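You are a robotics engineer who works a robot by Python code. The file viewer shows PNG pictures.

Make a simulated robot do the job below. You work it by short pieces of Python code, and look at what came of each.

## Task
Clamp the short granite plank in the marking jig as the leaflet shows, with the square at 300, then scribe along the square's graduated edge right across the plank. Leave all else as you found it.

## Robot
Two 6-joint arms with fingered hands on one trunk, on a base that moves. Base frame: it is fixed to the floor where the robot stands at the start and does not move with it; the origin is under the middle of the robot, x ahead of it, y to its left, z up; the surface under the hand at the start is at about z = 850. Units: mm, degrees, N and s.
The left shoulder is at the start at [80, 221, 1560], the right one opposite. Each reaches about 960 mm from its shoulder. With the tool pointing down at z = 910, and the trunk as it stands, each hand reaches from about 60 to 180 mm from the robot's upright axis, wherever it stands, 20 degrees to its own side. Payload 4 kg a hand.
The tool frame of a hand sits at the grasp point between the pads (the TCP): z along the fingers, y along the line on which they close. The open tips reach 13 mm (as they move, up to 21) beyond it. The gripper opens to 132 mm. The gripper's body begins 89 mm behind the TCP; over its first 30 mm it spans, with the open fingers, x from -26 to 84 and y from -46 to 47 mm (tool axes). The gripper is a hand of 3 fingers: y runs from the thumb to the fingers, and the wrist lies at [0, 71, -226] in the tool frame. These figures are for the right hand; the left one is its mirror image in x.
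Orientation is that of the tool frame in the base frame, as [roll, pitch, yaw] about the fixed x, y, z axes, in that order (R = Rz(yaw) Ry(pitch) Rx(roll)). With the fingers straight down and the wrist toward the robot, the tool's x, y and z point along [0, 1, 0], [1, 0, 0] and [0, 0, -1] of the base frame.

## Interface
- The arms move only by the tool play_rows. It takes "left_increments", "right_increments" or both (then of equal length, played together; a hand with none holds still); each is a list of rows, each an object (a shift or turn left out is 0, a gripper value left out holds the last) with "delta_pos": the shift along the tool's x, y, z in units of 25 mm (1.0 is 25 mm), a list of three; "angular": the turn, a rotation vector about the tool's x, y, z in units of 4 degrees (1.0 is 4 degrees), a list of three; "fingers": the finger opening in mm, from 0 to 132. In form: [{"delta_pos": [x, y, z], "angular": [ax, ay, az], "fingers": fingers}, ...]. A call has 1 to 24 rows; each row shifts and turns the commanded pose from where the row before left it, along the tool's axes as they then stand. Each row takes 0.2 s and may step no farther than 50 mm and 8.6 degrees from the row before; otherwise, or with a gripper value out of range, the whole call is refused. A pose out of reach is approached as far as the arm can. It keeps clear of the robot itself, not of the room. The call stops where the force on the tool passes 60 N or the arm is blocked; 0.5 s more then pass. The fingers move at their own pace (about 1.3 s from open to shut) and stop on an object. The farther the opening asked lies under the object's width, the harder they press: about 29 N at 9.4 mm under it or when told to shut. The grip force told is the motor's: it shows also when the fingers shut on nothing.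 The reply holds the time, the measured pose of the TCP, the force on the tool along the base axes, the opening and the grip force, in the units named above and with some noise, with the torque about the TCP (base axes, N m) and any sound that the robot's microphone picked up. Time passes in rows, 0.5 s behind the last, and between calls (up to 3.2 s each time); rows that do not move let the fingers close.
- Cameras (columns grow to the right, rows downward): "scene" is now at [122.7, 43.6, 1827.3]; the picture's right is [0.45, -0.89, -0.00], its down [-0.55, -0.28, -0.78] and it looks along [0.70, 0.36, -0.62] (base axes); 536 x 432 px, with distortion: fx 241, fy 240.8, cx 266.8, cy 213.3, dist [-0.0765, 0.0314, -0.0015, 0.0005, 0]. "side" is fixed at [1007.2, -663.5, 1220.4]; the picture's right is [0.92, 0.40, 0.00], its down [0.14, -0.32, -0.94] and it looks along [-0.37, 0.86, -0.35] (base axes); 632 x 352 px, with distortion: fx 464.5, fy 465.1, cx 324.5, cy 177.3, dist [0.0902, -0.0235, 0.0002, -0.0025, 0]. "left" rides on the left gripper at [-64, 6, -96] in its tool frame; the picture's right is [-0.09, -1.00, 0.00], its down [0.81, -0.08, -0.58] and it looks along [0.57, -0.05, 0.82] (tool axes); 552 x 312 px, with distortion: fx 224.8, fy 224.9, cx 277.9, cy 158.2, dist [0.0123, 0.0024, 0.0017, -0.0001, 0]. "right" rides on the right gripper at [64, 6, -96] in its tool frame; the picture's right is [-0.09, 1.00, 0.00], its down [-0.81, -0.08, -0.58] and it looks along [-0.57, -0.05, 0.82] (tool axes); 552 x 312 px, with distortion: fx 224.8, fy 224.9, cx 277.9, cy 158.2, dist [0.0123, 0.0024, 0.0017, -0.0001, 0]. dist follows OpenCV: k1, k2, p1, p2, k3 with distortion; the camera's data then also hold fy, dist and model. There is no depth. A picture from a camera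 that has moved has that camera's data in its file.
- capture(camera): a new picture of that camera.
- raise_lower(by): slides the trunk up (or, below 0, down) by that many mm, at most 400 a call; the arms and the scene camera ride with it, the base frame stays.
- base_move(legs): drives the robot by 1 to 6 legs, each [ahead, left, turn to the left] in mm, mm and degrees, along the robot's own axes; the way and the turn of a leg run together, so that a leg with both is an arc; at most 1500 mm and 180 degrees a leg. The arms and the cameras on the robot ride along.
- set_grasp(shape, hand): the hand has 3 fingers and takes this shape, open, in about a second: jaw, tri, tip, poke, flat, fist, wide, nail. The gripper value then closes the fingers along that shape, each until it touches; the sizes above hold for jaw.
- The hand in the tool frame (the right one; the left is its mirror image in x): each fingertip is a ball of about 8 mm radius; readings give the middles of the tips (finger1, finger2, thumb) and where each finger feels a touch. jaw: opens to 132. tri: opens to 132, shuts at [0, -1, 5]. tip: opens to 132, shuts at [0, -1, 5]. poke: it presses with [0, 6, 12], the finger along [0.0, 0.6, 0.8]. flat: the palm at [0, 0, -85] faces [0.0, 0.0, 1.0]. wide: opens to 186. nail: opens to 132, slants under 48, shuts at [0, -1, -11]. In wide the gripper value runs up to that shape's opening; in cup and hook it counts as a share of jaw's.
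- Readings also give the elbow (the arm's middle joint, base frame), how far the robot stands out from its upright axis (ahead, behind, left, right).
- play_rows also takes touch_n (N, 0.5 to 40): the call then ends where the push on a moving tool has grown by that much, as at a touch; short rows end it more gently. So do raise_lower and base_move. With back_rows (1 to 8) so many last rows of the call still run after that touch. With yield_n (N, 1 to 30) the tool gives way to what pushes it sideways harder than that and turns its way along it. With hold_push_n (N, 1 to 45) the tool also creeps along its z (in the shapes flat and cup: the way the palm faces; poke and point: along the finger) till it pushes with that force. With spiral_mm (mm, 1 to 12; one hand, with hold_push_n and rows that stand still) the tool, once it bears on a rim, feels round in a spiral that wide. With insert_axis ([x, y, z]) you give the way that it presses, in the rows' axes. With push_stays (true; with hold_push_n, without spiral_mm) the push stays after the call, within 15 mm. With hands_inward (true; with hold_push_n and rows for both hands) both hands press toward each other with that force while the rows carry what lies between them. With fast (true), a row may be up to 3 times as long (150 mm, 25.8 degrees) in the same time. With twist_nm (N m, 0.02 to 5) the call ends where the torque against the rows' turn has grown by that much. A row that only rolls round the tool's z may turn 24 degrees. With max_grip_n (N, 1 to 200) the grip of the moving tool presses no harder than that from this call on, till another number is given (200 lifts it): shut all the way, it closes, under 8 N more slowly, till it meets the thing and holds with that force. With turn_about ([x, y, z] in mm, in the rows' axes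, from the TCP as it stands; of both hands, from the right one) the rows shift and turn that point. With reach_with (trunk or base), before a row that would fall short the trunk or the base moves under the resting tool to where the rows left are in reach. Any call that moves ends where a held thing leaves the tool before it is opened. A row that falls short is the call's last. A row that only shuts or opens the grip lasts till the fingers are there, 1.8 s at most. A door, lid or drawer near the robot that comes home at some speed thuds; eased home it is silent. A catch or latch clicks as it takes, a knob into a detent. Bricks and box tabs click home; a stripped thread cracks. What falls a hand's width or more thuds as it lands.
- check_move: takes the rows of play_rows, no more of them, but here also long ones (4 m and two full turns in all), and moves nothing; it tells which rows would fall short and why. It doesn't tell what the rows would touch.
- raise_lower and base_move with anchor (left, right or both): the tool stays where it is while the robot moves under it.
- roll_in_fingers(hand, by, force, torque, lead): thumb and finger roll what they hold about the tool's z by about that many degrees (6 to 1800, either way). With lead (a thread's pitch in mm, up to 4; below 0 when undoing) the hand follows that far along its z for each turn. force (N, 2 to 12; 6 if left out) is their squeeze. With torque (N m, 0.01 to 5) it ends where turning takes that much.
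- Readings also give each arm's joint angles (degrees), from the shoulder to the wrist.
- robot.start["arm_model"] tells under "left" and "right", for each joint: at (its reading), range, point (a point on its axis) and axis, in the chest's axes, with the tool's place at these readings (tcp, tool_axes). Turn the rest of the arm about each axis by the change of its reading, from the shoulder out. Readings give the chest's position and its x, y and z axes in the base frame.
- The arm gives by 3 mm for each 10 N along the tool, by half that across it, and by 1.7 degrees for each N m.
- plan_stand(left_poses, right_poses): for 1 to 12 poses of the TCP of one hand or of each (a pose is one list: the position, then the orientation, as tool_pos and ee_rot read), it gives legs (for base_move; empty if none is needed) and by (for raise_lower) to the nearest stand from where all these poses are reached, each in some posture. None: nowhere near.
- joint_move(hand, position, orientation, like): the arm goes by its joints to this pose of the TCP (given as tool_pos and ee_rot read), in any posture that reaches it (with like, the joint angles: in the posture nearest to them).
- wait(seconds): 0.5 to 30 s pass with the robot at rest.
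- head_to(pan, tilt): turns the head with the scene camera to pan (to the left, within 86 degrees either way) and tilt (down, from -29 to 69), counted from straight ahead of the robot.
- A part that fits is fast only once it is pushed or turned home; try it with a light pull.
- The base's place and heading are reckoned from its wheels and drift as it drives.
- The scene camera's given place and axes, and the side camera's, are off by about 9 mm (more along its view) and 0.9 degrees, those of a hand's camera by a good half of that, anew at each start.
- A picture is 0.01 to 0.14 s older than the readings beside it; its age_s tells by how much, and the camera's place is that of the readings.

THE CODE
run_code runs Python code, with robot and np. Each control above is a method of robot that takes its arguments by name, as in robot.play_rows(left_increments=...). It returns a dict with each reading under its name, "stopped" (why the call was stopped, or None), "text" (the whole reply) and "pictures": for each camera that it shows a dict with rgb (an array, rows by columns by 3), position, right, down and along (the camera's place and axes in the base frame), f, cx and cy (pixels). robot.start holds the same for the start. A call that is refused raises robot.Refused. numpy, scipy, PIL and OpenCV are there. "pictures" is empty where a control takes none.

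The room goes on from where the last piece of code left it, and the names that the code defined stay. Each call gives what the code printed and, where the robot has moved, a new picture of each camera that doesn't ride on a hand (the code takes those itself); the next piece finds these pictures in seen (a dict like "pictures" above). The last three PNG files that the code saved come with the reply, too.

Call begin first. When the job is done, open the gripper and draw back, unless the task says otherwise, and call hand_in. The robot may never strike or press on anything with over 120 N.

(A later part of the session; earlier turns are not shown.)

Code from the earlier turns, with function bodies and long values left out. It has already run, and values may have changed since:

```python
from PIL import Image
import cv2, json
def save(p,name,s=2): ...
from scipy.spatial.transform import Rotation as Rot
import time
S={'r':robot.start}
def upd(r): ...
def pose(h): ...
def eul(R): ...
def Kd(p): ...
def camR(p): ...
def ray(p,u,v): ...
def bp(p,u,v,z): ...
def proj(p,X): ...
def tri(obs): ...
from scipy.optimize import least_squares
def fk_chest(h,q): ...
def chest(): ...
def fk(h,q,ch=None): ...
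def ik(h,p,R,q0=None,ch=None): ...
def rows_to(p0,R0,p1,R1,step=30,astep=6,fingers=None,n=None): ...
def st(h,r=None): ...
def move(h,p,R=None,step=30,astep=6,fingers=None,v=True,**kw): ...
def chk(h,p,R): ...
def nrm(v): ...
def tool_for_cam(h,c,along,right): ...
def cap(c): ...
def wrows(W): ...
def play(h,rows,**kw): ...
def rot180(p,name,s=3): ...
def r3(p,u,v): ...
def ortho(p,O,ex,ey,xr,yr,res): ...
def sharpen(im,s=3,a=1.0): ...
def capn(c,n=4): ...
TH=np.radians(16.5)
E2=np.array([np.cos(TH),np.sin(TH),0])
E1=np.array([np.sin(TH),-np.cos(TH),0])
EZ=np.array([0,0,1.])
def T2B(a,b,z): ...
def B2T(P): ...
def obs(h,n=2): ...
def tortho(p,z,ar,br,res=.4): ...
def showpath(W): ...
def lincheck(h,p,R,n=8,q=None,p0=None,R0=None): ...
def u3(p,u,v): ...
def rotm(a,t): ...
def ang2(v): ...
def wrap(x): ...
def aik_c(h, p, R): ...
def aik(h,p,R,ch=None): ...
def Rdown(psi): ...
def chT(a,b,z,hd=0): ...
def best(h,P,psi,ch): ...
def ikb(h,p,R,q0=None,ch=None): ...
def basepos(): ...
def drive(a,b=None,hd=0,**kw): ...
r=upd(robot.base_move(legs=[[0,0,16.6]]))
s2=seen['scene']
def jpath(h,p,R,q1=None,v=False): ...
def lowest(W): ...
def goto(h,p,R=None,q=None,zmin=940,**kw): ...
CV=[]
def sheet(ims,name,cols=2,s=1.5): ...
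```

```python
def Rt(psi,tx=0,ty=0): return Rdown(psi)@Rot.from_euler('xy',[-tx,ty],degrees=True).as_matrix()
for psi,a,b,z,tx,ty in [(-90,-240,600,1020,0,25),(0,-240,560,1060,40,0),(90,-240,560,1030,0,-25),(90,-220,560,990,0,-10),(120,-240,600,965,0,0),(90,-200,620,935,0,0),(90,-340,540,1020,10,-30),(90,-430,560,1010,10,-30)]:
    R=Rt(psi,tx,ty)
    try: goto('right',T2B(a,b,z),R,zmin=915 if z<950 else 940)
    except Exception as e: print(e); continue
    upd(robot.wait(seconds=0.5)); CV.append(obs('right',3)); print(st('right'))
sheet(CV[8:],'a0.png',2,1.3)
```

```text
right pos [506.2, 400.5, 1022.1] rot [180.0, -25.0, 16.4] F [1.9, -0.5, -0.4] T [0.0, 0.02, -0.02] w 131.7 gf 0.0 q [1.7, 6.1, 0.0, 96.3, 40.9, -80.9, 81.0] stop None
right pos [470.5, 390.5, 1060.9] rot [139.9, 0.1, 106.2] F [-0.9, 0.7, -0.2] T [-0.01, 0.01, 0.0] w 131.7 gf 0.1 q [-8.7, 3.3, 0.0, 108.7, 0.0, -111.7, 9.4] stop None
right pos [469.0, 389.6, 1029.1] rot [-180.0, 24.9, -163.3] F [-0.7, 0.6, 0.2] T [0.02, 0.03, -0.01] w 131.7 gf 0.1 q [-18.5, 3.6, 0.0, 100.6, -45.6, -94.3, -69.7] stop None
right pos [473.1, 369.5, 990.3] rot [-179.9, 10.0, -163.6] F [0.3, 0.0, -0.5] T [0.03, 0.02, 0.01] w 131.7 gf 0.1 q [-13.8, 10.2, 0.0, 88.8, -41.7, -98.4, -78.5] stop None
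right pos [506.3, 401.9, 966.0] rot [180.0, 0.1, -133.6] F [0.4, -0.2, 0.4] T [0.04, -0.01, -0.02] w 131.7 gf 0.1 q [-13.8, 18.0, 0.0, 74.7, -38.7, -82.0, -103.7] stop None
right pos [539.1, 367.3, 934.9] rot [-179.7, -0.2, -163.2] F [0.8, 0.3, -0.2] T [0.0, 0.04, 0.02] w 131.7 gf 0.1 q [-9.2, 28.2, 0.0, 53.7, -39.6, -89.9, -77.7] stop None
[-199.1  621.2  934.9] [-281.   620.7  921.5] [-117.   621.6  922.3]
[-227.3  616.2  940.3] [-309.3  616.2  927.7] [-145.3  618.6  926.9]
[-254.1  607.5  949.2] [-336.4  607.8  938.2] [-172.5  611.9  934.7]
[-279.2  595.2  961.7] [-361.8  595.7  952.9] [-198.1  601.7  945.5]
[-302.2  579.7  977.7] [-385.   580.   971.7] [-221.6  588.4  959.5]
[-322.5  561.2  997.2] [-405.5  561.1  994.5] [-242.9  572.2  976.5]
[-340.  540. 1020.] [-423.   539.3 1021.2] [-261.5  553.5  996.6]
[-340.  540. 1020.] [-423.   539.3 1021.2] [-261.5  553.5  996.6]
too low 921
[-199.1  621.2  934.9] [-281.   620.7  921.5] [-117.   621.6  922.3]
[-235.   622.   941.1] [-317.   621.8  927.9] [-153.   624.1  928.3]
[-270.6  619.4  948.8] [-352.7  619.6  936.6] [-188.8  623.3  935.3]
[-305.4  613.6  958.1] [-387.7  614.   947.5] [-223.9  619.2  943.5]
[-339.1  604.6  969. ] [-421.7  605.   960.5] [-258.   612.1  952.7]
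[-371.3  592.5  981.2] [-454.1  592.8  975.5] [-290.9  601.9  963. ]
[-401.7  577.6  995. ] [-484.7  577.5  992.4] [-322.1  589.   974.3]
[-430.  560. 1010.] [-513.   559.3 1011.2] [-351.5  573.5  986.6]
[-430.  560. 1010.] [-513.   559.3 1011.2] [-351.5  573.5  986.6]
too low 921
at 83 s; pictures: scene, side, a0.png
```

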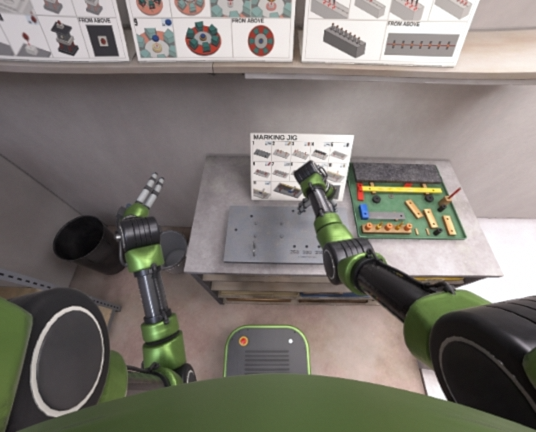

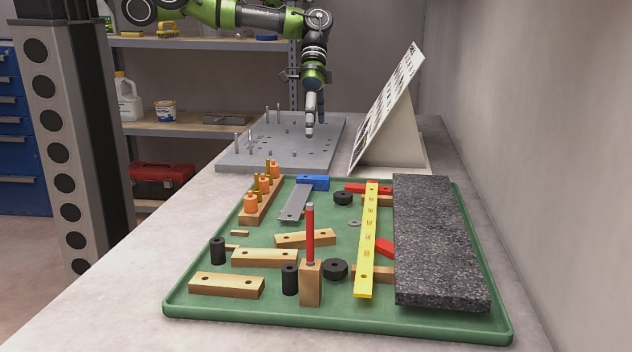

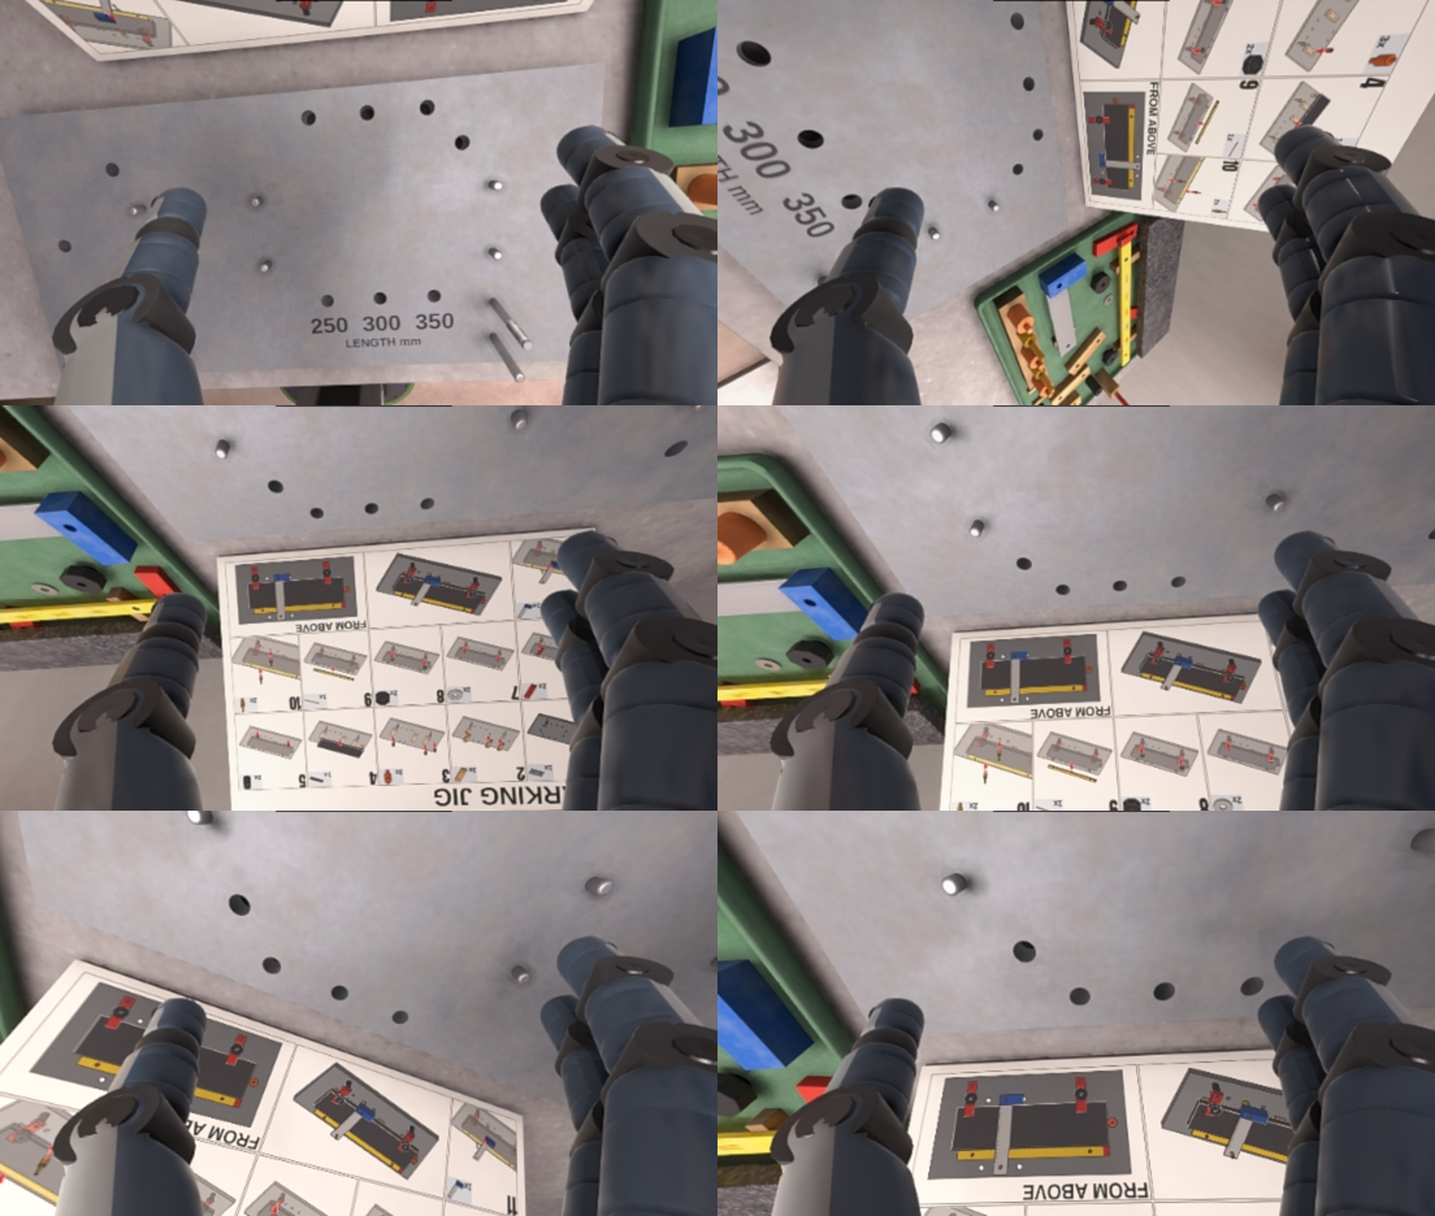

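```python
from scipy.ndimage import map_coordinates, gaussian_filter
CAL={'right':np.zeros(6),'left':np.zeros(6)}
def cc(p,x=None):
    x=CAL[p['h']] if x is None else x
    R=camR(p); q=dict(p); q['position']=np.array(p['position'])+R@x[:3]; R2=R@Rot.from_rotvec(np.radians(x[3:6])).as_matrix()
    q['right'],q['down'],q['along']=R2[:,0],R2[:,1],R2[:,2]; return q
def TB(P): P=np.atleast_2d(np.array(P,float)); return P[:,0:1]*E1+P[:,1:2]*E2+P[:,2:3]*EZ
def gray(p): return p['rgb'].astype(np.float32)@np.array([.33,.34,.33],np.float32)
def sample(p,P,img=None):
    uv=proj(p,TB(P)); g=gray(p) if img is None else img
    return map_coordinates(g,[uv[:,1],uv[:,0]],order=3,mode='nearest'),uv
def circfit(p,c,r,sign=1,search=10,img=None,fixr=False,w=2.0,arc=None):
    """circle in the horizontal plane z=c[2] (table coords); sign=+1: darker inside"""
    g=gray(p) if img is None else img; c=np.array(c,float)
    if search>0:
        res=.4; h=search+r*1.8; xs=np.arange(-h,h+.01,res); X,Y=np.meshgrid(xs,xs)
        v,_=sample(p,np.c_[X.ravel()+c[0],Y.ravel()+c[1],np.full(X.size,c[2])],g); v=v.reshape(X.shape).astype(np.float32)
        k=np.arange(-r*1.6,r*1.6+.01,res); KX,KY=np.meshgrid(k,k); D=np.hypot(KX,KY)
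        inn=((D<r*.9)&(D>r*.3)).astype(np.float32); out=((D>r*1.1)&(D<r*1.55)).astype(np.float32)
        ker=sign*(out/out.sum()-inn/inn.sum()); s=cv2.filter2D(v,-1,ker); s[np.hypot(X,Y)>search]=-1e9
        i=np.unravel_index(np.argmax(s),s.shape); c=c+[X[i],Y[i],0]
    th=np.linspace(0,2*np.pi,48,endpoint=False) if arc is None else np.radians(np.linspace(arc[0],arc[1],40)); rr=r
    for it in range(3):
        ds=np.arange(-w,w+.01,.1)+rr
        P=np.stack([c[0]+np.outer(np.cos(th),ds),c[1]+np.outer(np.sin(th),ds),np.full((len(th),len(ds)),c[2])],-1)
        v,uv=sample(p,P.reshape(-1,3),g); v=v.reshape(len(th),-1)
        gr=sign*np.gradient(gaussian_filter(v,(0,2),mode='nearest'),axis=1)
        j=np.argmax(gr,1); stg=gr[np.arange(len(th)),j]; e=np.c_[c[0]+np.cos(th)*ds[j],c[1]+np.sin(th)*ds[j]]
        f=lambda x:np.r_[np.hypot(e[:,0]-x[0],e[:,1]-x[1])-x[2],(x[2]-r)*(30 if fixr else .01)]
        s=least_squares(f,[c[0],c[1],rr],loss='cauchy',f_scale=.25); c=np.r_[s.x[:2],c[2]]; rr=s.x[2]
    return c,rr,float(np.median(np.abs(s.fun))),float(np.median(stg)*10)
def vis(p,uv,m=10):
    u,v=uv
    if not(m<u<552-m and m<v<312-m): return False
    if p['h']=='left': u=552-u; 
    if u<175 and v>125 and u>20: return False
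    if u>400 and v>80: return False
    return True
HO={'hL':(-534,549),'hBL':(-472,617),'hBR':(-162,617),'b250':(-290.8,648),'b300':(-240.3,648),'b350':(-190,648),'f250':(-291,479),'f300':(-241,479),'f350':(-190.5,479)}
def detect(views,HO,z=870,search=12):
    O=[]
    for i,p in enumerate(views):
        q=cc(p)
        for k,c in HO.items():
            if (T2B(c[0],c[1],z)-q['position'])@q['along']<30: continue
            uv=proj(q,T2B(c[0],c[1],z))[0]
            if not vis(p,uv): continue
            cf,r,e,stg=circfit(q,(c[0],c[1],z),6.3,search=search)
            if e<.35 and 5.2<r<7.3 and stg>6: O.append((i,k,proj(q,T2B(*cf))[0],r,cf))
    return O
def ba(views,O,h,HO,z=870):
    ks=sorted({o[1] for o in O})
    def f(x):
        X={k:T2B(x[7+2*j],x[8+2*j],x[6]) for j,k in enumerate(ks)}; qs=[cc(p,x[:6]) for p in views]
        return np.concatenate([proj(qs[i],X[k])[0]-uv for i,k,uv,*_ in O]+[x[:3]/5*.3,x[3:6]/.7*.3])
    s=least_squares(f,np.r_[CAL[h],z,np.concatenate([HO[k] for k in ks])],loss='soft_l1',f_scale=.5)
    cov=np.linalg.inv(s.jac.T@s.jac)*np.mean(s.fun**2)
    return s.x[:6],s.x[6],{k:s.x[7+2*j:9+2*j] for j,k in enumerate(ks)},s.fun[:-6].reshape(-1,2),np.sqrt(np.diag(cov))[:7]
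z=870; H=dict(HO)
for it in range(3):
    O=detect(CV,H,z,search=14 if it==0 else 5); x,z,H2,res,sd_=ba(CV,O,'right',H,z); CAL['right']=x; H.update(H2)
    print(len(O),np.round(x,2).tolist(),z,'rms',np.sqrt((res**2).mean()),np.round(sd_,2).tolist())
for k in H: print(k,H[k])
for i in range(len(CV)):
    rr=np.array([r for o,r in zip(O,res) if o[0]==i]); print(i,len(rr),np.round(rr.mean(0),2).tolist(),np.round(rr.std(0),2).tolist())
print(np.median([o[3] for o in O]))
```

```text
68 [-2.42, -1.36, 9.4, 0.09, -0.5, -0.37] 871.8907487575468 rms 0.4681987612836246 [0.4, 0.47, 0.38, 0.12, 0.1, 0.07, 0.37]
68 [-2.46, -1.27, 9.37, 0.11, -0.48, -0.4] 871.8501703002768 rms 0.4665578021940073 [0.29, 0.48, 0.34, 0.12, 0.07, 0.06, 0.37]
68 [-2.46, -1.25, 9.37, 0.12, -0.48, -0.39] 871.8546850067077 rms 0.466281641521855 [0.29, 0.48, 0.34, 0.12, 0.07, 0.06, 0.37]
hL [-537.   555.8]
hBL [-474.8  621.7]
hBR [-165.4  619.9]
b250 [-292.7  651.5]
b300 [-242.9  651.1]
b350 [-193.1  650.7]
f250 [-293.6  484.1]
f300 [-243.9  483.9]
f350 [-194.3  483.5]
0 3 [0.46, 0.08] [0.04, 0.04]
1 4 [-0.03, -0.44] [0.09, 0.47]
2 4 [0.24, 0.64] [0.16, 0.24]
3 6 [0.18, 1.05] [0.15, 0.17]
4 4 [-0.49, -0.11] [0.81, 0.1]
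5 6 [0.12, -0.53] [0.06, 0.2]
6 3 [0.21, -0.31] [0.39, 0.26]
7 9 [0.22, 0.34] [0.15, 0.2]
8 7 [-0.32, -0.47] [0.17, 0.18]
9 6 [-0.17, -0.48] [0.13, 0.37]
10 5 [-0.28, -0.27] [0.1, 0.16]
11 4 [-0.12, 0.7] [0.02, 0.11]
12 4 [0.09, 0.36] [0.02, 0.12]
13 3 [-0.27, -0.08] [0.06, 0.07]
6.02186985749756
at 83 s; pictures: none, as the robot has not moved
```

```python
t0=time.time(); ps=[cap('right') for i in range(8)]; print(time.time()-t0)
np.set_printoptions(precision=2,suppress=True,linewidth=170)
print(np.array([p['position'] for p in ps])); print(np.array([p['along'] for p in ps])*57.3)
rs=[]
t0=time.time()
for i in range(6):
    r=upd(robot.wait(seconds=0.5)); p=cap('right'); P,R=pose('right')
    rs.append(np.r_[r['right_tool_pos'],r['right_ee_rot'],r['right_force'],p['position'],R.T@(p['position']-P),r['robot x, y, heading']])
print(time.time()-t0); print(np.array(rs))
print(r['text'])
```

```text
2.938000202178955
[[ 475.6  355.7 1030.7]
 [ 475.6  355.7 1030.7]
 [ 475.6  355.7 1030.7]
 [ 475.6  355.7 1030.7]
 [ 475.6  355.7 1030.7]
 [ 475.6  355.7 1030.7]
 [ 475.6  355.7 1030.7]
 [ 475.6  355.7 1030.7]]
[[ 32.23   6.3  -46.96]
 [ 32.23   6.3  -46.96]
 [ 32.23   6.3  -46.96]
 [ 32.23   6.3  -46.96]
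 [ 32.23   6.3  -46.96]
 [ 32.23   6.3  -46.96]
 [ 32.23   6.3  -46.96]
 [ 32.23   6.3  -46.96]]
8.952543020248413
[[ 538.9   367.4   935.   -179.8    -0.2  -163.1     0.1     0.6     0.6   475.5   355.7  1030.8    64.4     6.9   -95.6  -109.9   380.6    17.  ]
 [ 539.    367.4   934.9  -179.8    -0.2  -163.1    -0.9    -0.2     0.    475.5   355.7  1030.7    64.49    6.93  -95.6  -109.9   380.6    17.  ]
 [ 539.    367.4   934.9  -179.8    -0.2  -163.1     0.      0.8    -0.5   475.5   355.7  1030.7    64.49    6.93  -95.6  -109.9   380.6    17.  ]
 [ 539.    367.4   934.9  -179.8    -0.2  -163.1     0.5     0.1     0.4   475.5   355.7  1030.7    64.49    6.93  -95.6  -109.9   380.6    17.  ]
 [ 539.    367.4   934.9  -179.8    -0.2  -163.1     0.3     0.6     0.2   475.5   355.7  1030.7    64.49    6.93  -95.6  -109.9   380.6    17.  ]
 [ 539.    367.4   934.9  -179.8    -0.2  -163.1     0.5    -0.5     0.4   475.5   355.7  1030.7    64.49    6.93  -95.6  -109.9   380.6    17.  ]]
time_s: 85.7
left_tool_pos: [272.5, 900.9, 1192.0]
left_ee_rot: [119.9, -50.9, 93.0]
left_force: [-0.3, 0.2, 0.6]
left_mean force: [-0.33, -0.37, -0.19]
left_torque: [-0.01, -0.02, 0.0]
left_grip_width: 131.7
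left_grip_force: 0.0
left_shape: jaw
left_fingertips: [[-12.5, 73.6, 4.8], [11.9, 73.7, 4.9], [0.2, -74.5, 3.8]]
left_joint angles: [15.5, -15.8, 0.0, 131.3, -29.7, -70.2, -40.7]
left_elbow: [-156.7, 582.1, 1187.0]
right_tool_pos: [539.0, 367.4, 934.9]
right_ee_rot: [-179.8, -0.2, -163.1]
right_force: [0.5, -0.5, 0.4]
right_mean force: [0.09, 0.31, 0.08]
right_torque: [-0.02, 0.02, -0.01]
right_grip_width: 131.7
right_grip_force: 0.1
right_shape: jaw
right_fingertips: [[12.0, 74.0, 4.6], [-12.6, 74.1, 5.4], [-0.4, -74.9, 3.7]]
right_joint angles: [-9.2, 28.1, 0.0, 53.8, -39.6, -89.9, -77.7]
right_elbow: [214.7, 288.8, 1247.5]
trunk travel left (down, up): [-812.0, 28.0]
robot x, y, heading: [-109.9, 380.6, 17.0]
stands out: [665.0, 290.0, 457.0, 303.0]
chest position: [-111.6, 384.1, 1559.5]
chest axes: [[0.9561, 0.2929, -0.0021], [-0.2929, 0.9561, -0.0003], [0.0019, 0.0009, 1.0]]
head pan, tilt: [0.1, 60.0]
at 86 s; pictures: scene, side
```

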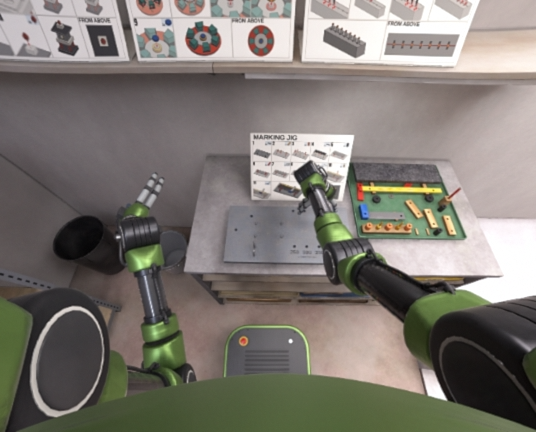

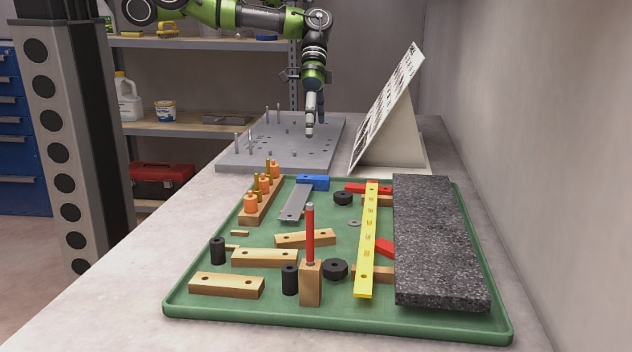

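```python
def grip(h,w,**kw):
    r=upd(robot.play_rows(**{h+'_increments':[{'fingers':float(w)}]},**kw)); return r
def shape(h,s): return upd(robot.set_grasp(shape=s,hand=h))
move('right',T2B(-220,590,970))
ims=[];TIPS={}
for s in ['jaw','tri','tip','nail']:
    shape('right',s)
    for w in [60,40,24,0]:
        r=grip('right',w); print(s,w,r['right_grip_width'],r['right_fingertips'],r['right_grip_force']); TIPS[s,w]=r['right_fingertips']
        if w in (40,0):
            p=cap('right'); p['h']='right'; q=cc(p); P,R=pose('right'); im=p['rgb'].copy()
            for t in r['right_fingertips']+[[0,0,0]]:
                uv=proj(q,P+R@np.array(t))[0]; cv2.circle(im,(int(round(uv[0])),int(round(uv[1]))),2,(255,0,0),-1)
            ims.append(im)
sheet(ims,'a0.png',2,1.4)
```

```text
right pos [500.5, 378.3, 969.6] rot [-179.5, -0.2, -163.3] F [-0.4, -0.3, -0.2] T [-0.01, -0.04, -0.03] w 131.7 gf 0.0 q [-12.1, 21.5, 0.0, 70.1, -39.8, -99.2, -81.6] stop None
jaw 60 59.1 [[12.4, 36.9, 4.9], [-11.5, 37.3, 4.7], [-0.3, -38.7, 3.7]] 0.1
jaw 40 37.8 [[11.7, 26.4, 5.4], [-12.3, 26.7, 4.9], [-0.3, -26.2, 4.2]] 0.1
jaw 24 24.7 [[11.9, 20.3, 4.5], [-12.3, 19.4, 5.3], [0.1, -20.8, 4.1]] 0.1
jaw 0 0.2 [[12.2, 0.8, 2.7], [-12.5, 1.0, 2.6], [0.4, 0.1, -0.2]] 28.8
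tri 60 58.6 [[11.8, 38.0, 5.0], [-12.0, 39.1, 4.9], [-0.2, -37.8, 4.1]] 0.0
tri 40 39.0 [[11.9, 27.0, 4.7], [-12.3, 28.2, 5.1], [0.5, -28.8, 4.9]] 0.0
tri 24 24.6 [[12.3, 20.1, 4.2], [-12.3, 19.3, 5.1], [0.1, -19.9, 4.6]] 0.0
tri 0 0.2 [[12.0, 4.4, 4.6], [-12.2, 4.1, 4.8], [0.1, -2.1, 2.2]] 28.9
tip 60 59.2 [[11.8, 38.4, 5.6], [-12.3, 38.4, 5.6], [0.0, -39.3, 4.2]] 0.1
tip 40 39.3 [[11.7, 26.7, 5.1], [-11.6, 26.4, 4.7], [-0.1, -27.5, 3.5]] 0.1
tip 24 22.9 [[12.0, 18.2, 4.6], [-12.3, 17.3, 4.5], [0.5, -19.5, 2.7]] 0.1
tip 0 0.0 [[12.1, 1.3, 4.1], [-12.1, 0.5, 4.6], [-0.1, -2.9, 2.3]] 29.0
nail 60 59.6 [[11.6, 37.0, -2.7], [-13.1, 36.6, -3.4], [-0.4, -37.8, -3.5]] 0.0
nail 40 39.2 [[12.1, 28.0, -10.9], [-11.7, 27.5, -10.2], [-0.5, -28.9, -12.0]] 0.1
nail 24 23.9 [[11.8, 20.3, -11.3], [-12.4, 20.4, -10.8], [-0.3, -19.1, -12.6]] 0.1
nail 0 0.2 [[12.6, 2.1, -14.6], [-11.9, 2.3, -14.3], [-0.2, -0.1, -17.7]] 29.1
at 115 s; pictures: scene, side, a0.png
```

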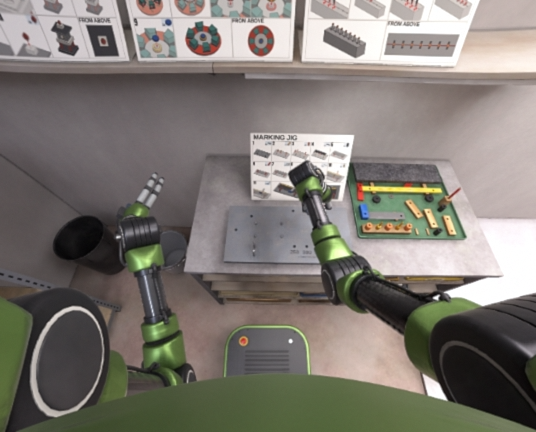

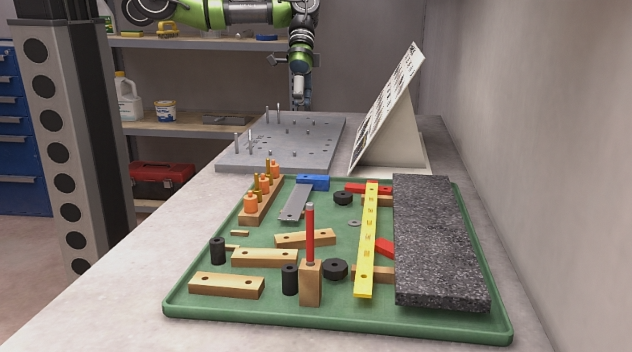

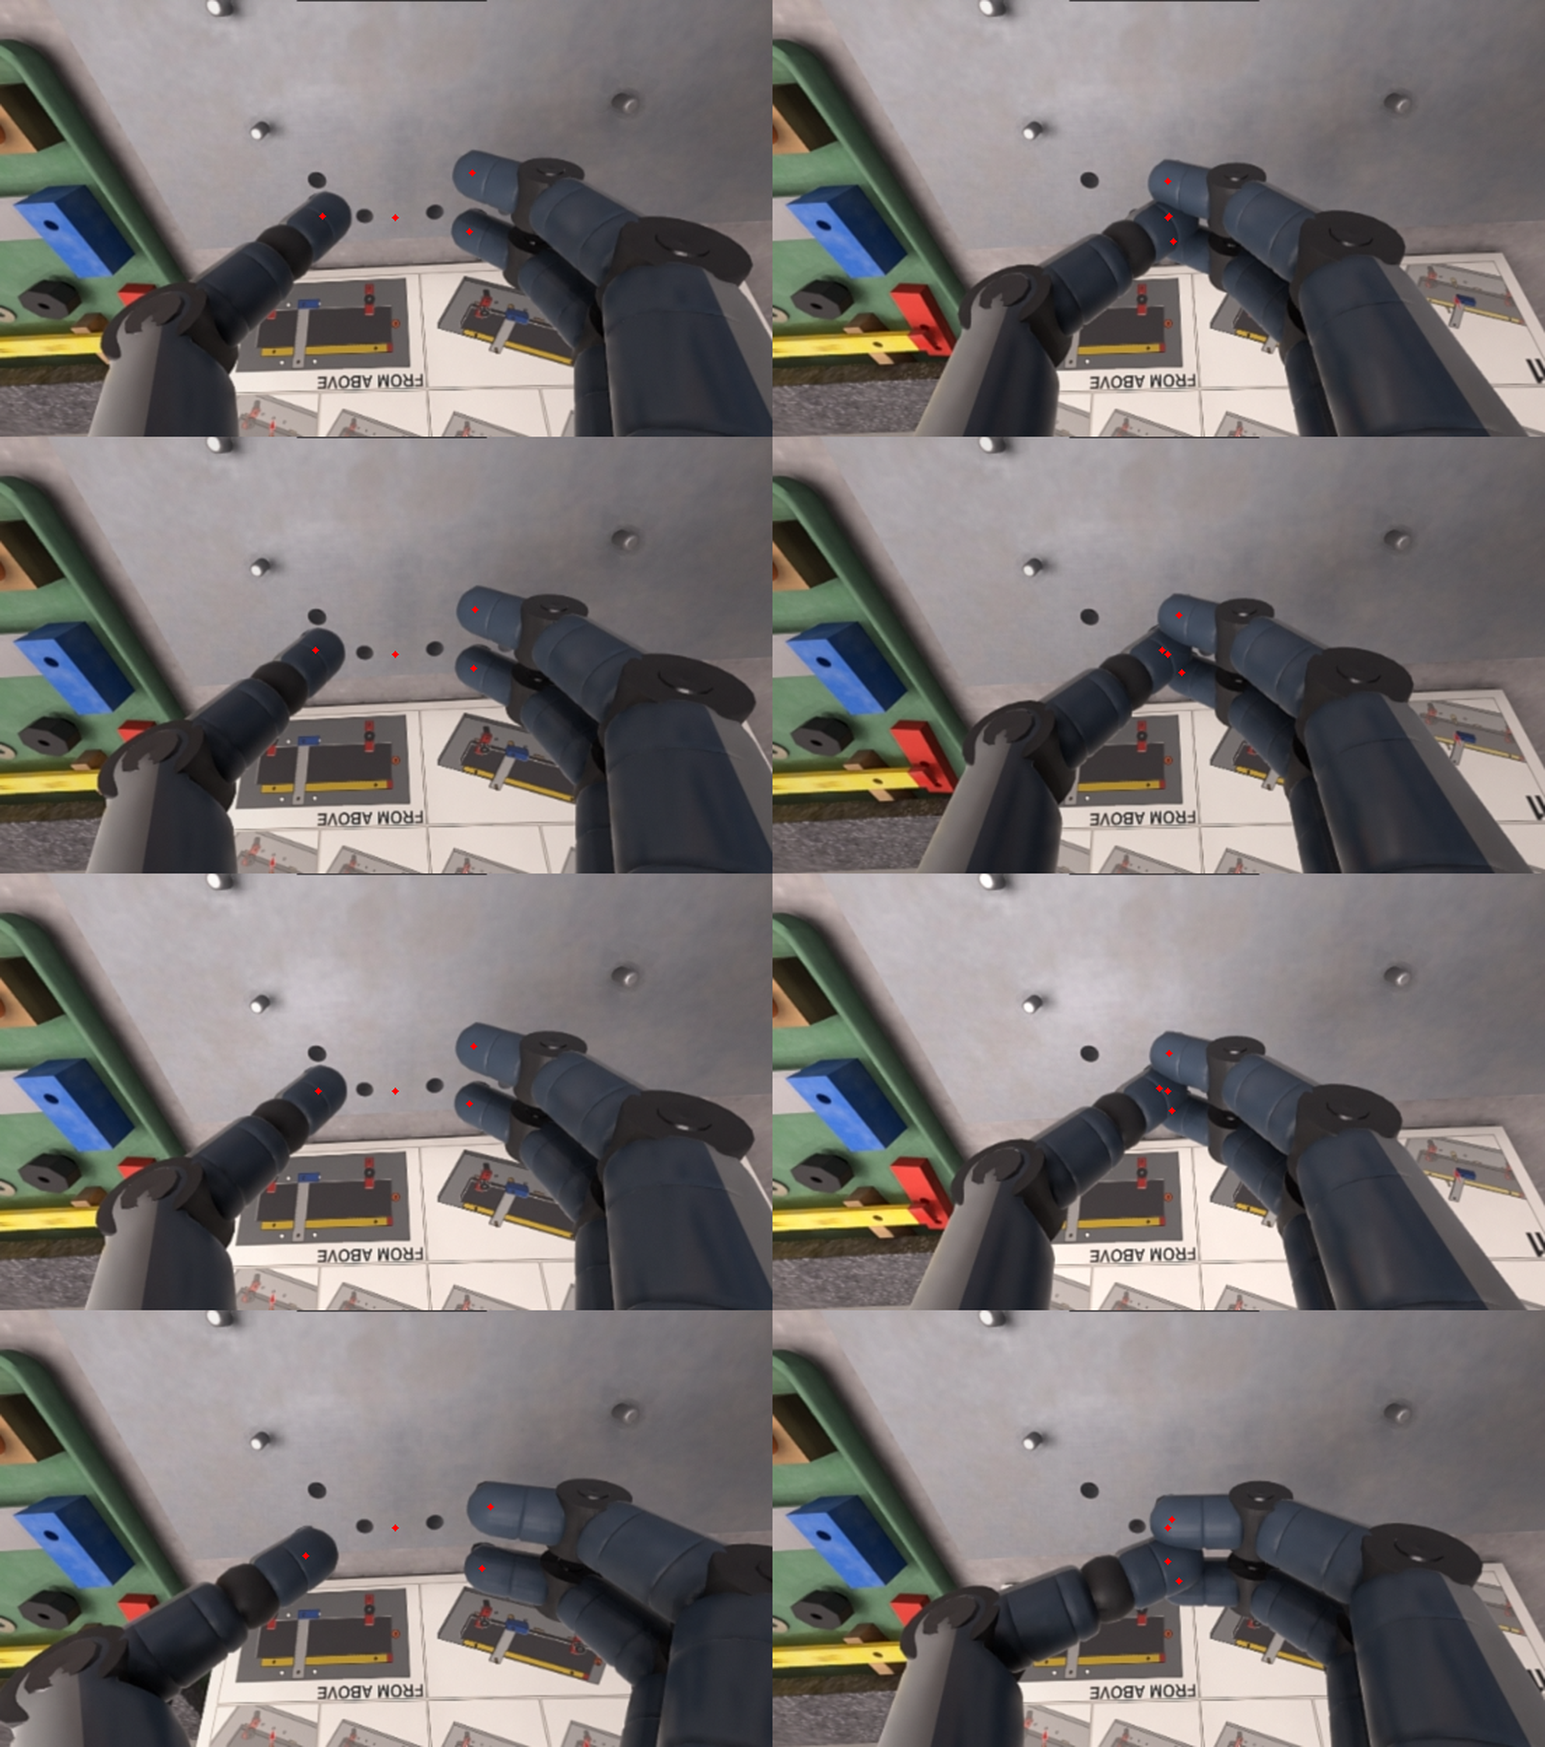

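```python
def extra(r,h='right'):
    std=('time_s','trunk travel','robot x','stands out','chest','head pan')
    return [l for l in r['text'].split('\n') if not l.startswith(std) and not any(l.startswith(s+'_'+k) for s in ('left','right') for k in ('tool_pos','ee_rot','force','torque','grip_','shape','fingertips','joint angles','elbow','mean force')) and 'joints allow' not in l]
def sT(h='right'):
    r=S['r']; P,R=pose(h); y=B2T(R[:,1]); zt=B2T(R[:,2])
    F=r.get(h+'_mean force',r[h+'_force'])
    return f"{h} T{B2T(P)} psi {np.degrees(np.arctan2(-y[0],y[1])):.1f} tilt {np.degrees(zt[:2])} F{B2T(F)} M{B2T(r[h+'_torque'])} w {r[h+'_grip_width']} gf {r[h+'_grip_force']} stop {r['stopped']} {extra(r)}"
shape('right','jaw'); grip('right',60)
move('right',T2B(-240,570,900),Rdown(90),v=False); print(sT())
r=move('right',T2B(-240,570,876),step=2,v=False,touch_n=3); print(sT()); print(r['text'])
r=upd(robot.wait(seconds=0.5)); print(sT(),r['right_fingertips'])
move('right',T2B(-240,570,900),Rdown(90),v=False); print(sT())
```

```text
right T[-238.43  569.99  900.2 ] psi 89.8 tilt [-0.1  0.1] F[-0.63 -0.02  0.3 ] M[0.03 0.   0.01] w 59.3 gf 0.1 stop None []
right T[-238.8   571.56  886.7 ] psi 89.8 tilt [-0.1  0.2] F[-0.07  0.12  0.  ] M[ 0.01 -0.02 -0.01] w 60.1 gf 0.0 stop stopped in row 10 (right hand): the force on the tool changed by as much as was asked; the commanded pose now lies on the row's line, as far along as the tool got ["stopped in row 10 (right hand): the force on the tool changed by as much as was asked; the commanded pose now lies on the row's line, as far along as the tool got"]
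time_s: 123.9
left_tool_pos: [273.3, 901.3, 1191.0]
left_ee_rot: [119.9, -50.9, 93.0]
left_force: [-0.2, -0.2, 0.5]
left_torque: [0.01, 0.0, -0.02]
left_grip_width: 131.7
left_grip_force: 0.2
left_shape: jaw
left_fingertips: [[-12.5, 73.6, 4.8], [11.9, 73.7, 4.9], [0.2, -74.5, 3.8]]
left_joint angles: [15.4, -15.7, 0.0, 131.2, -29.7, -70.2, -40.7]
left_elbow: [-155.3, 584.2, 1186.7]
right_tool_pos: [480.2, 391.3, 886.7]
right_ee_rot: [179.9, 0.2, -163.7]
right_force: [0.1, 0.1, 0.0]
right_torque: [-0.02, -0.02, -0.01]
right_grip_width: 60.1
right_grip_force: 0.0
right_shape: jaw
right_fingertips: [[11.6, 38.5, 4.9], [-11.9, 37.6, 4.9], [0.3, -39.5, 4.2]]
right_joint angles: [-14.4, 22.6, 0.0, 54.3, -38.3, -89.2, -70.0]
right_elbow: [181.2, 287.2, 1228.1]
right joints allow a turn about the tool's z of: [250.0, -90.0]
trunk travel left (down, up): [-812.0, 28.0]
robot x, y, heading: [-110.0, 380.6, 17.0]
stands out: [620.0, 290.0, 457.0, 307.0]
chest position: [-111.5, 384.3, 1559.4]
chest axes: [[0.9561, 0.2929, -0.0023], [-0.2929, 0.9561, -0.0004], [0.002, 0.001, 1.0]]
head pan, tilt: [0.1, 60.0]
stopped in row 10 (right hand): the force on the tool changed by as much as was asked; the commanded pose now lies on the row's line, as far along as the tool got
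right T[-238.75  571.02  886.9 ] psi 89.8 tilt [-0.1  0.2] F[-0.37  0.3  -0.16] M[-0.01 -0.06 -0.02] w 60.0 gf 0.1 stop None [] [[11.6, 38.5, 4.9], [-11.9, 37.6, 4.9], [0.3, -39.5, 4.2]]
right T[-239.77  569.34  901.2 ] psi 89.8 tilt [-0.1  0.3] F[ 1.05 -1.04 -0.5 ] M[0.   0.   0.02] w 60.0 gf 0.1 stop None []
at 125 s; pictures: scene, side
```

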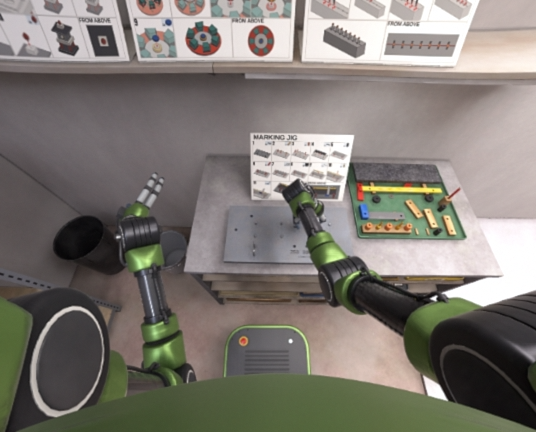

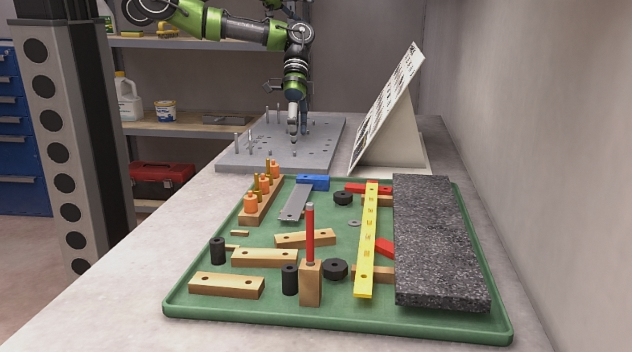

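```python
move('right',T2B(-240,570,990),v=False); grip('right',132)
PV2=[]
for psi,a,b,z,tx,ty in [(90,-150,500,990,0,15),(90,-340,540,1020,10,-10)]:
    try: goto('right',T2B(a,b,z),Rt(psi,tx,ty)); PV2.append(obs('right',3)); print(sT())
    except Exception as e: print(e)
for psi,a,b,z,tx,ty in [(0,-280,560,1060,40,0),(-90,-400,560,1000,0,25),(-90,-460,540,985,0,20),(-90,-300,540,990,0,25),(-90,-150,540,990,0,25)]:
    try: goto('right',T2B(a,b,z),Rt(psi,tx,ty)); upd(robot.wait(seconds=.5)); PV2.append(obs('right',3)); print(sT())
    except Exception as e: print(e)
sheet(PV2,'a0.png',2,1.4)
```

```text
right T[-150.29  498.2   987.4 ] psi 90.1 tilt [  0.03 -14.64] F[-1.11  0.12  0.1 ] M[-0.05  0.02  0.  ] w 131.0 gf 0.0 stop None []
right T[-336.73  543.41 1020.6 ] psi 91.6 tilt [-9.64  9.73] F[-0.13  0.25  0.  ] M[ 0.02 -0.03  0.  ] w 131.0 gf 0.0 stop None []
right T[-280.82  557.52 1058.4 ] psi 0.2 tilt [-0.27 36.67] F[-0.32  0.03  0.36] M[-0.02  0.02  0.01] w 131.0 gf 0.0 stop None []
right T[-400.52  560.43 1000.4 ] psi -90.1 tilt [-0.12 24.31] F[-0.01  0.01 -0.09] M[ 0.03 -0.01 -0.02] w 131.0 gf 0.0 stop None []
right T[-462.02  540.48  985.3 ] psi -90.0 tilt [ 0.   19.69] F[-0.23 -0.19 -0.22] M[ 0.   -0.02  0.  ] w 131.0 gf 0.1 stop None []
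right T[-300.05  539.43  988.8 ] psi -89.9 tilt [-0.04 24.21] F[-0.01 -0.01 -0.11] M[-0.   -0.01 -0.02] w 131.0 gf 0.0 stop None []
right T[-147.58  540.47  989.1 ] psi -90.2 tilt [ 0.4  24.03] F[-0.09  0.2  -0.02] M[-0.01  0.   -0.02] w 131.0 gf 0.1 stop None []
at 144 s; pictures: scene, side, a0.png
```

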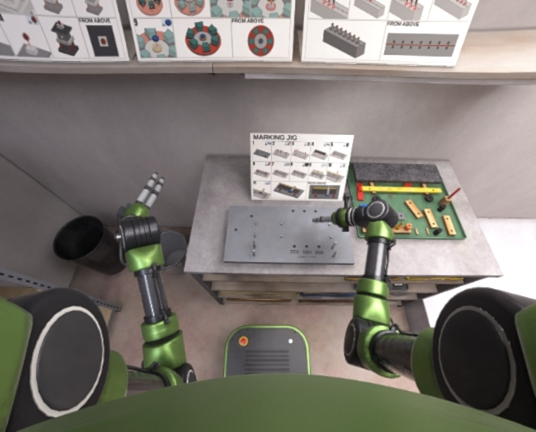

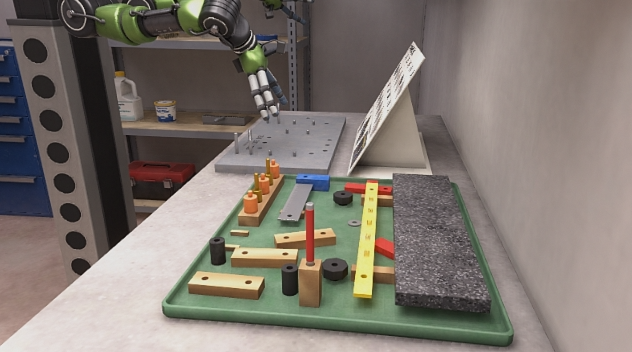

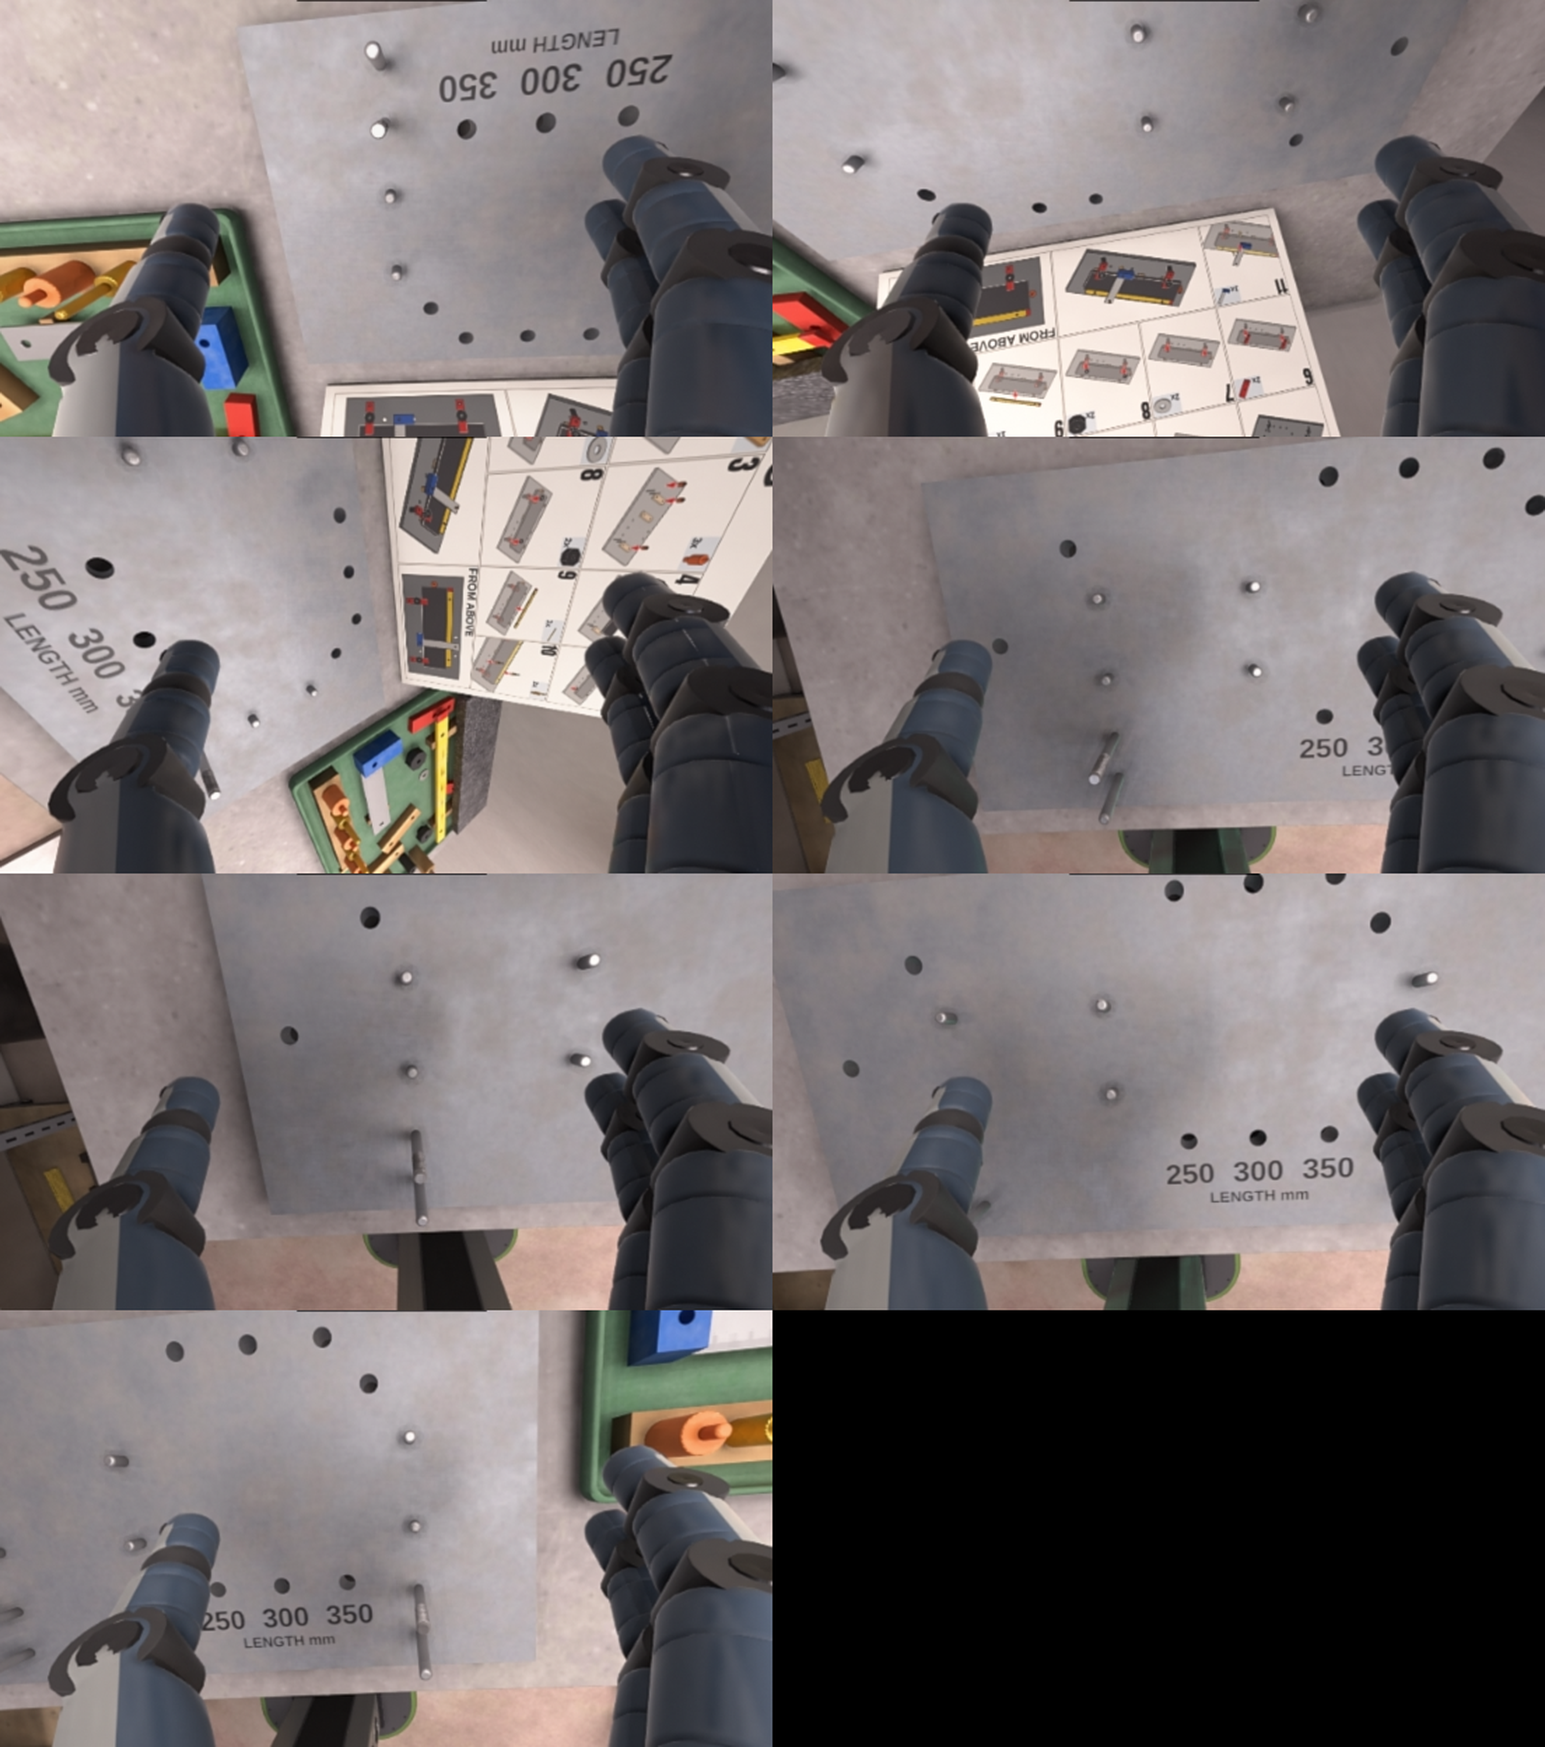

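```python
ALL=CV+PV2
O=detect(ALL,H,871.9,search=5)
def L2T(x,y,pl): 
    c,s=np.cos(np.radians(pl[2])),np.sin(np.radians(pl[2])); return np.array([pl[0]+c*x-s*y,pl[1]+s*x+c*y])
pl0=(-525,555.3,-0.35)
PINS={'p1b':(70,30,884),'p1f':(70,-30,884),'p2b':(180,30,884),'p2f':(180,-30,884),'p3b':(385,30,884),'p3f':(385,-30,884),'sL':(70,-79,933),'qL':(70,-114,922),'sR':(385,-79,933),'qR':(385,-114,922)}
PX={k:np.r_[L2T(v[0],v[1],pl0),v[2]] for k,v in PINS.items()}
for it in range(2):
  OP=[]
  for i,p in enumerate(ALL):
    q=cc(p)
    for k,c in PX.items():
        if (T2B(*c)-q['position'])@q['along']<30: continue
        if not vis(p,proj(q,T2B(*c))[0],6): continue
        cf,r,e,stg=circfit(q,c,3.0,sign=-1,search=3 if it==0 else 1.5,w=1.5)
        if e<.25 and 2.4<r<4 and stg>18: OP.append((i,k,proj(q,T2B(*cf))[0],r,cf))
  ks=sorted({o[1] for o in O}); kp=[k for k in PX if sum(o[1]==k for o in OP)>1]; OP=[o for o in OP if o[1] in kp]
  n=len(ALL)
  def unpack(x):
    X={k:T2B(x[7+2*j],x[8+2*j],x[6]) for j,k in enumerate(ks)}; o=7+2*len(ks)
    X.update({k:T2B(*x[o+3*j:o+3*j+3]) for j,k in enumerate(kp)}); o+=3*len(kp)
    return X,x[o:].reshape(n,6)
  def f(x):
    X,d=unpack(x); qs=[cc(p,x[:6]+d[i]) for i,p in enumerate(ALL)]
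    return np.concatenate([(proj(qs[i],X[k])[0]-uv)/.2 for i,k,uv,*_ in O+OP]+[x[:3]/5,x[3:6]/.7,(d/np.array([.4,.4,.4,.08,.08,.08])).ravel(),[(x[6]-872)/.5]])
  s=least_squares(f,np.r_[CAL['right'],872,np.concatenate([H[k] for k in ks]),np.concatenate([PX[k] for k in kp]),np.zeros(6*n)],loss='soft_l1')
  X,d=unpack(s.x); print(s.x[:7],len(O),len(OP),np.sqrt(np.mean(s.fun[:2*len(O)]**2))*.2,d.std(0))
  PX.update({k:B2T(X[k]) for k in kp})
CAL['right']=s.x[:6].copy(); H={k:B2T(X[k])[:2] for k in ks}
v=H['hBR']-H['hBL']+H['b350']-H['b250']+H['f350']-H['f250']; an=np.degrees(np.arctan2(v[1],v[0])); pl0=(*(H['hL']+L2T(12,0,(0,0,an))),an); print(pl0)
def T2L(P,pl): return L2T(P[0]-pl[0],P[1]-pl[1],(0,0,-pl[2]))
for k in X: print(k,T2L(B2T(X[k]),pl0),round(X[k][2],1),sum(o[1]==k for o in O+OP),np.round(np.median([o[3] for o in O+OP if o[1]==k]),2))
```

```text
[ -1.89  -1.57   8.33  -0.09  -0.69  -0.24 871.91] 101 73 0.05274958997081544 [0.26 0.31 0.32 0.06 0.03 0.03]
[ -1.89  -1.55   8.32  -0.09  -0.69  -0.23 871.91] 101 73 0.0540455737386213 [0.26 0.33 0.31 0.06 0.03 0.03]
(np.float64(-526.1785445852296), np.float64(555.9106394570812), np.float64(-0.569316687964928))
b250 [232.48  97.95] 871.9 12 6.09
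b300 [282.47  97.94] 871.9 14 6.04
b350 [332.49  97.95] 871.9 12 6.05
f250 [232.45 -70.  ] 871.9 13 5.98
f300 [282.42 -69.97] 871.9 12 5.96
f350 [332.4  -69.96] 871.9 11 5.99
hBL [50.4  67.25] 871.9 8 6.11
hBR [360.44  67.22] 871.9 14 6.07
hL [-12.   0.] 871.9 5 6.09
p1b [70.49 29.94] 882.6 6 2.94
p1f [ 70.66 -29.86] 883.3 5 2.79
p2b [180.7   29.92] 882.8 15 2.86
p2f [180.71 -29.98] 883.0 11 2.75
p3b [385.65  30.01] 882.7 15 2.73
p3f [385.58 -29.9 ] 882.7 10 2.8
sL [ 70.16 -78.47] 933.9 2 2.94
qL [  70.43 -112.55] 923.5 2 2.72
sR [385.33 -77.86] 934.3 3 3.0
qR [ 385.62 -112.78] 922.7 4 2.7
at 144 s; pictures: none, as the robot has not moved
```

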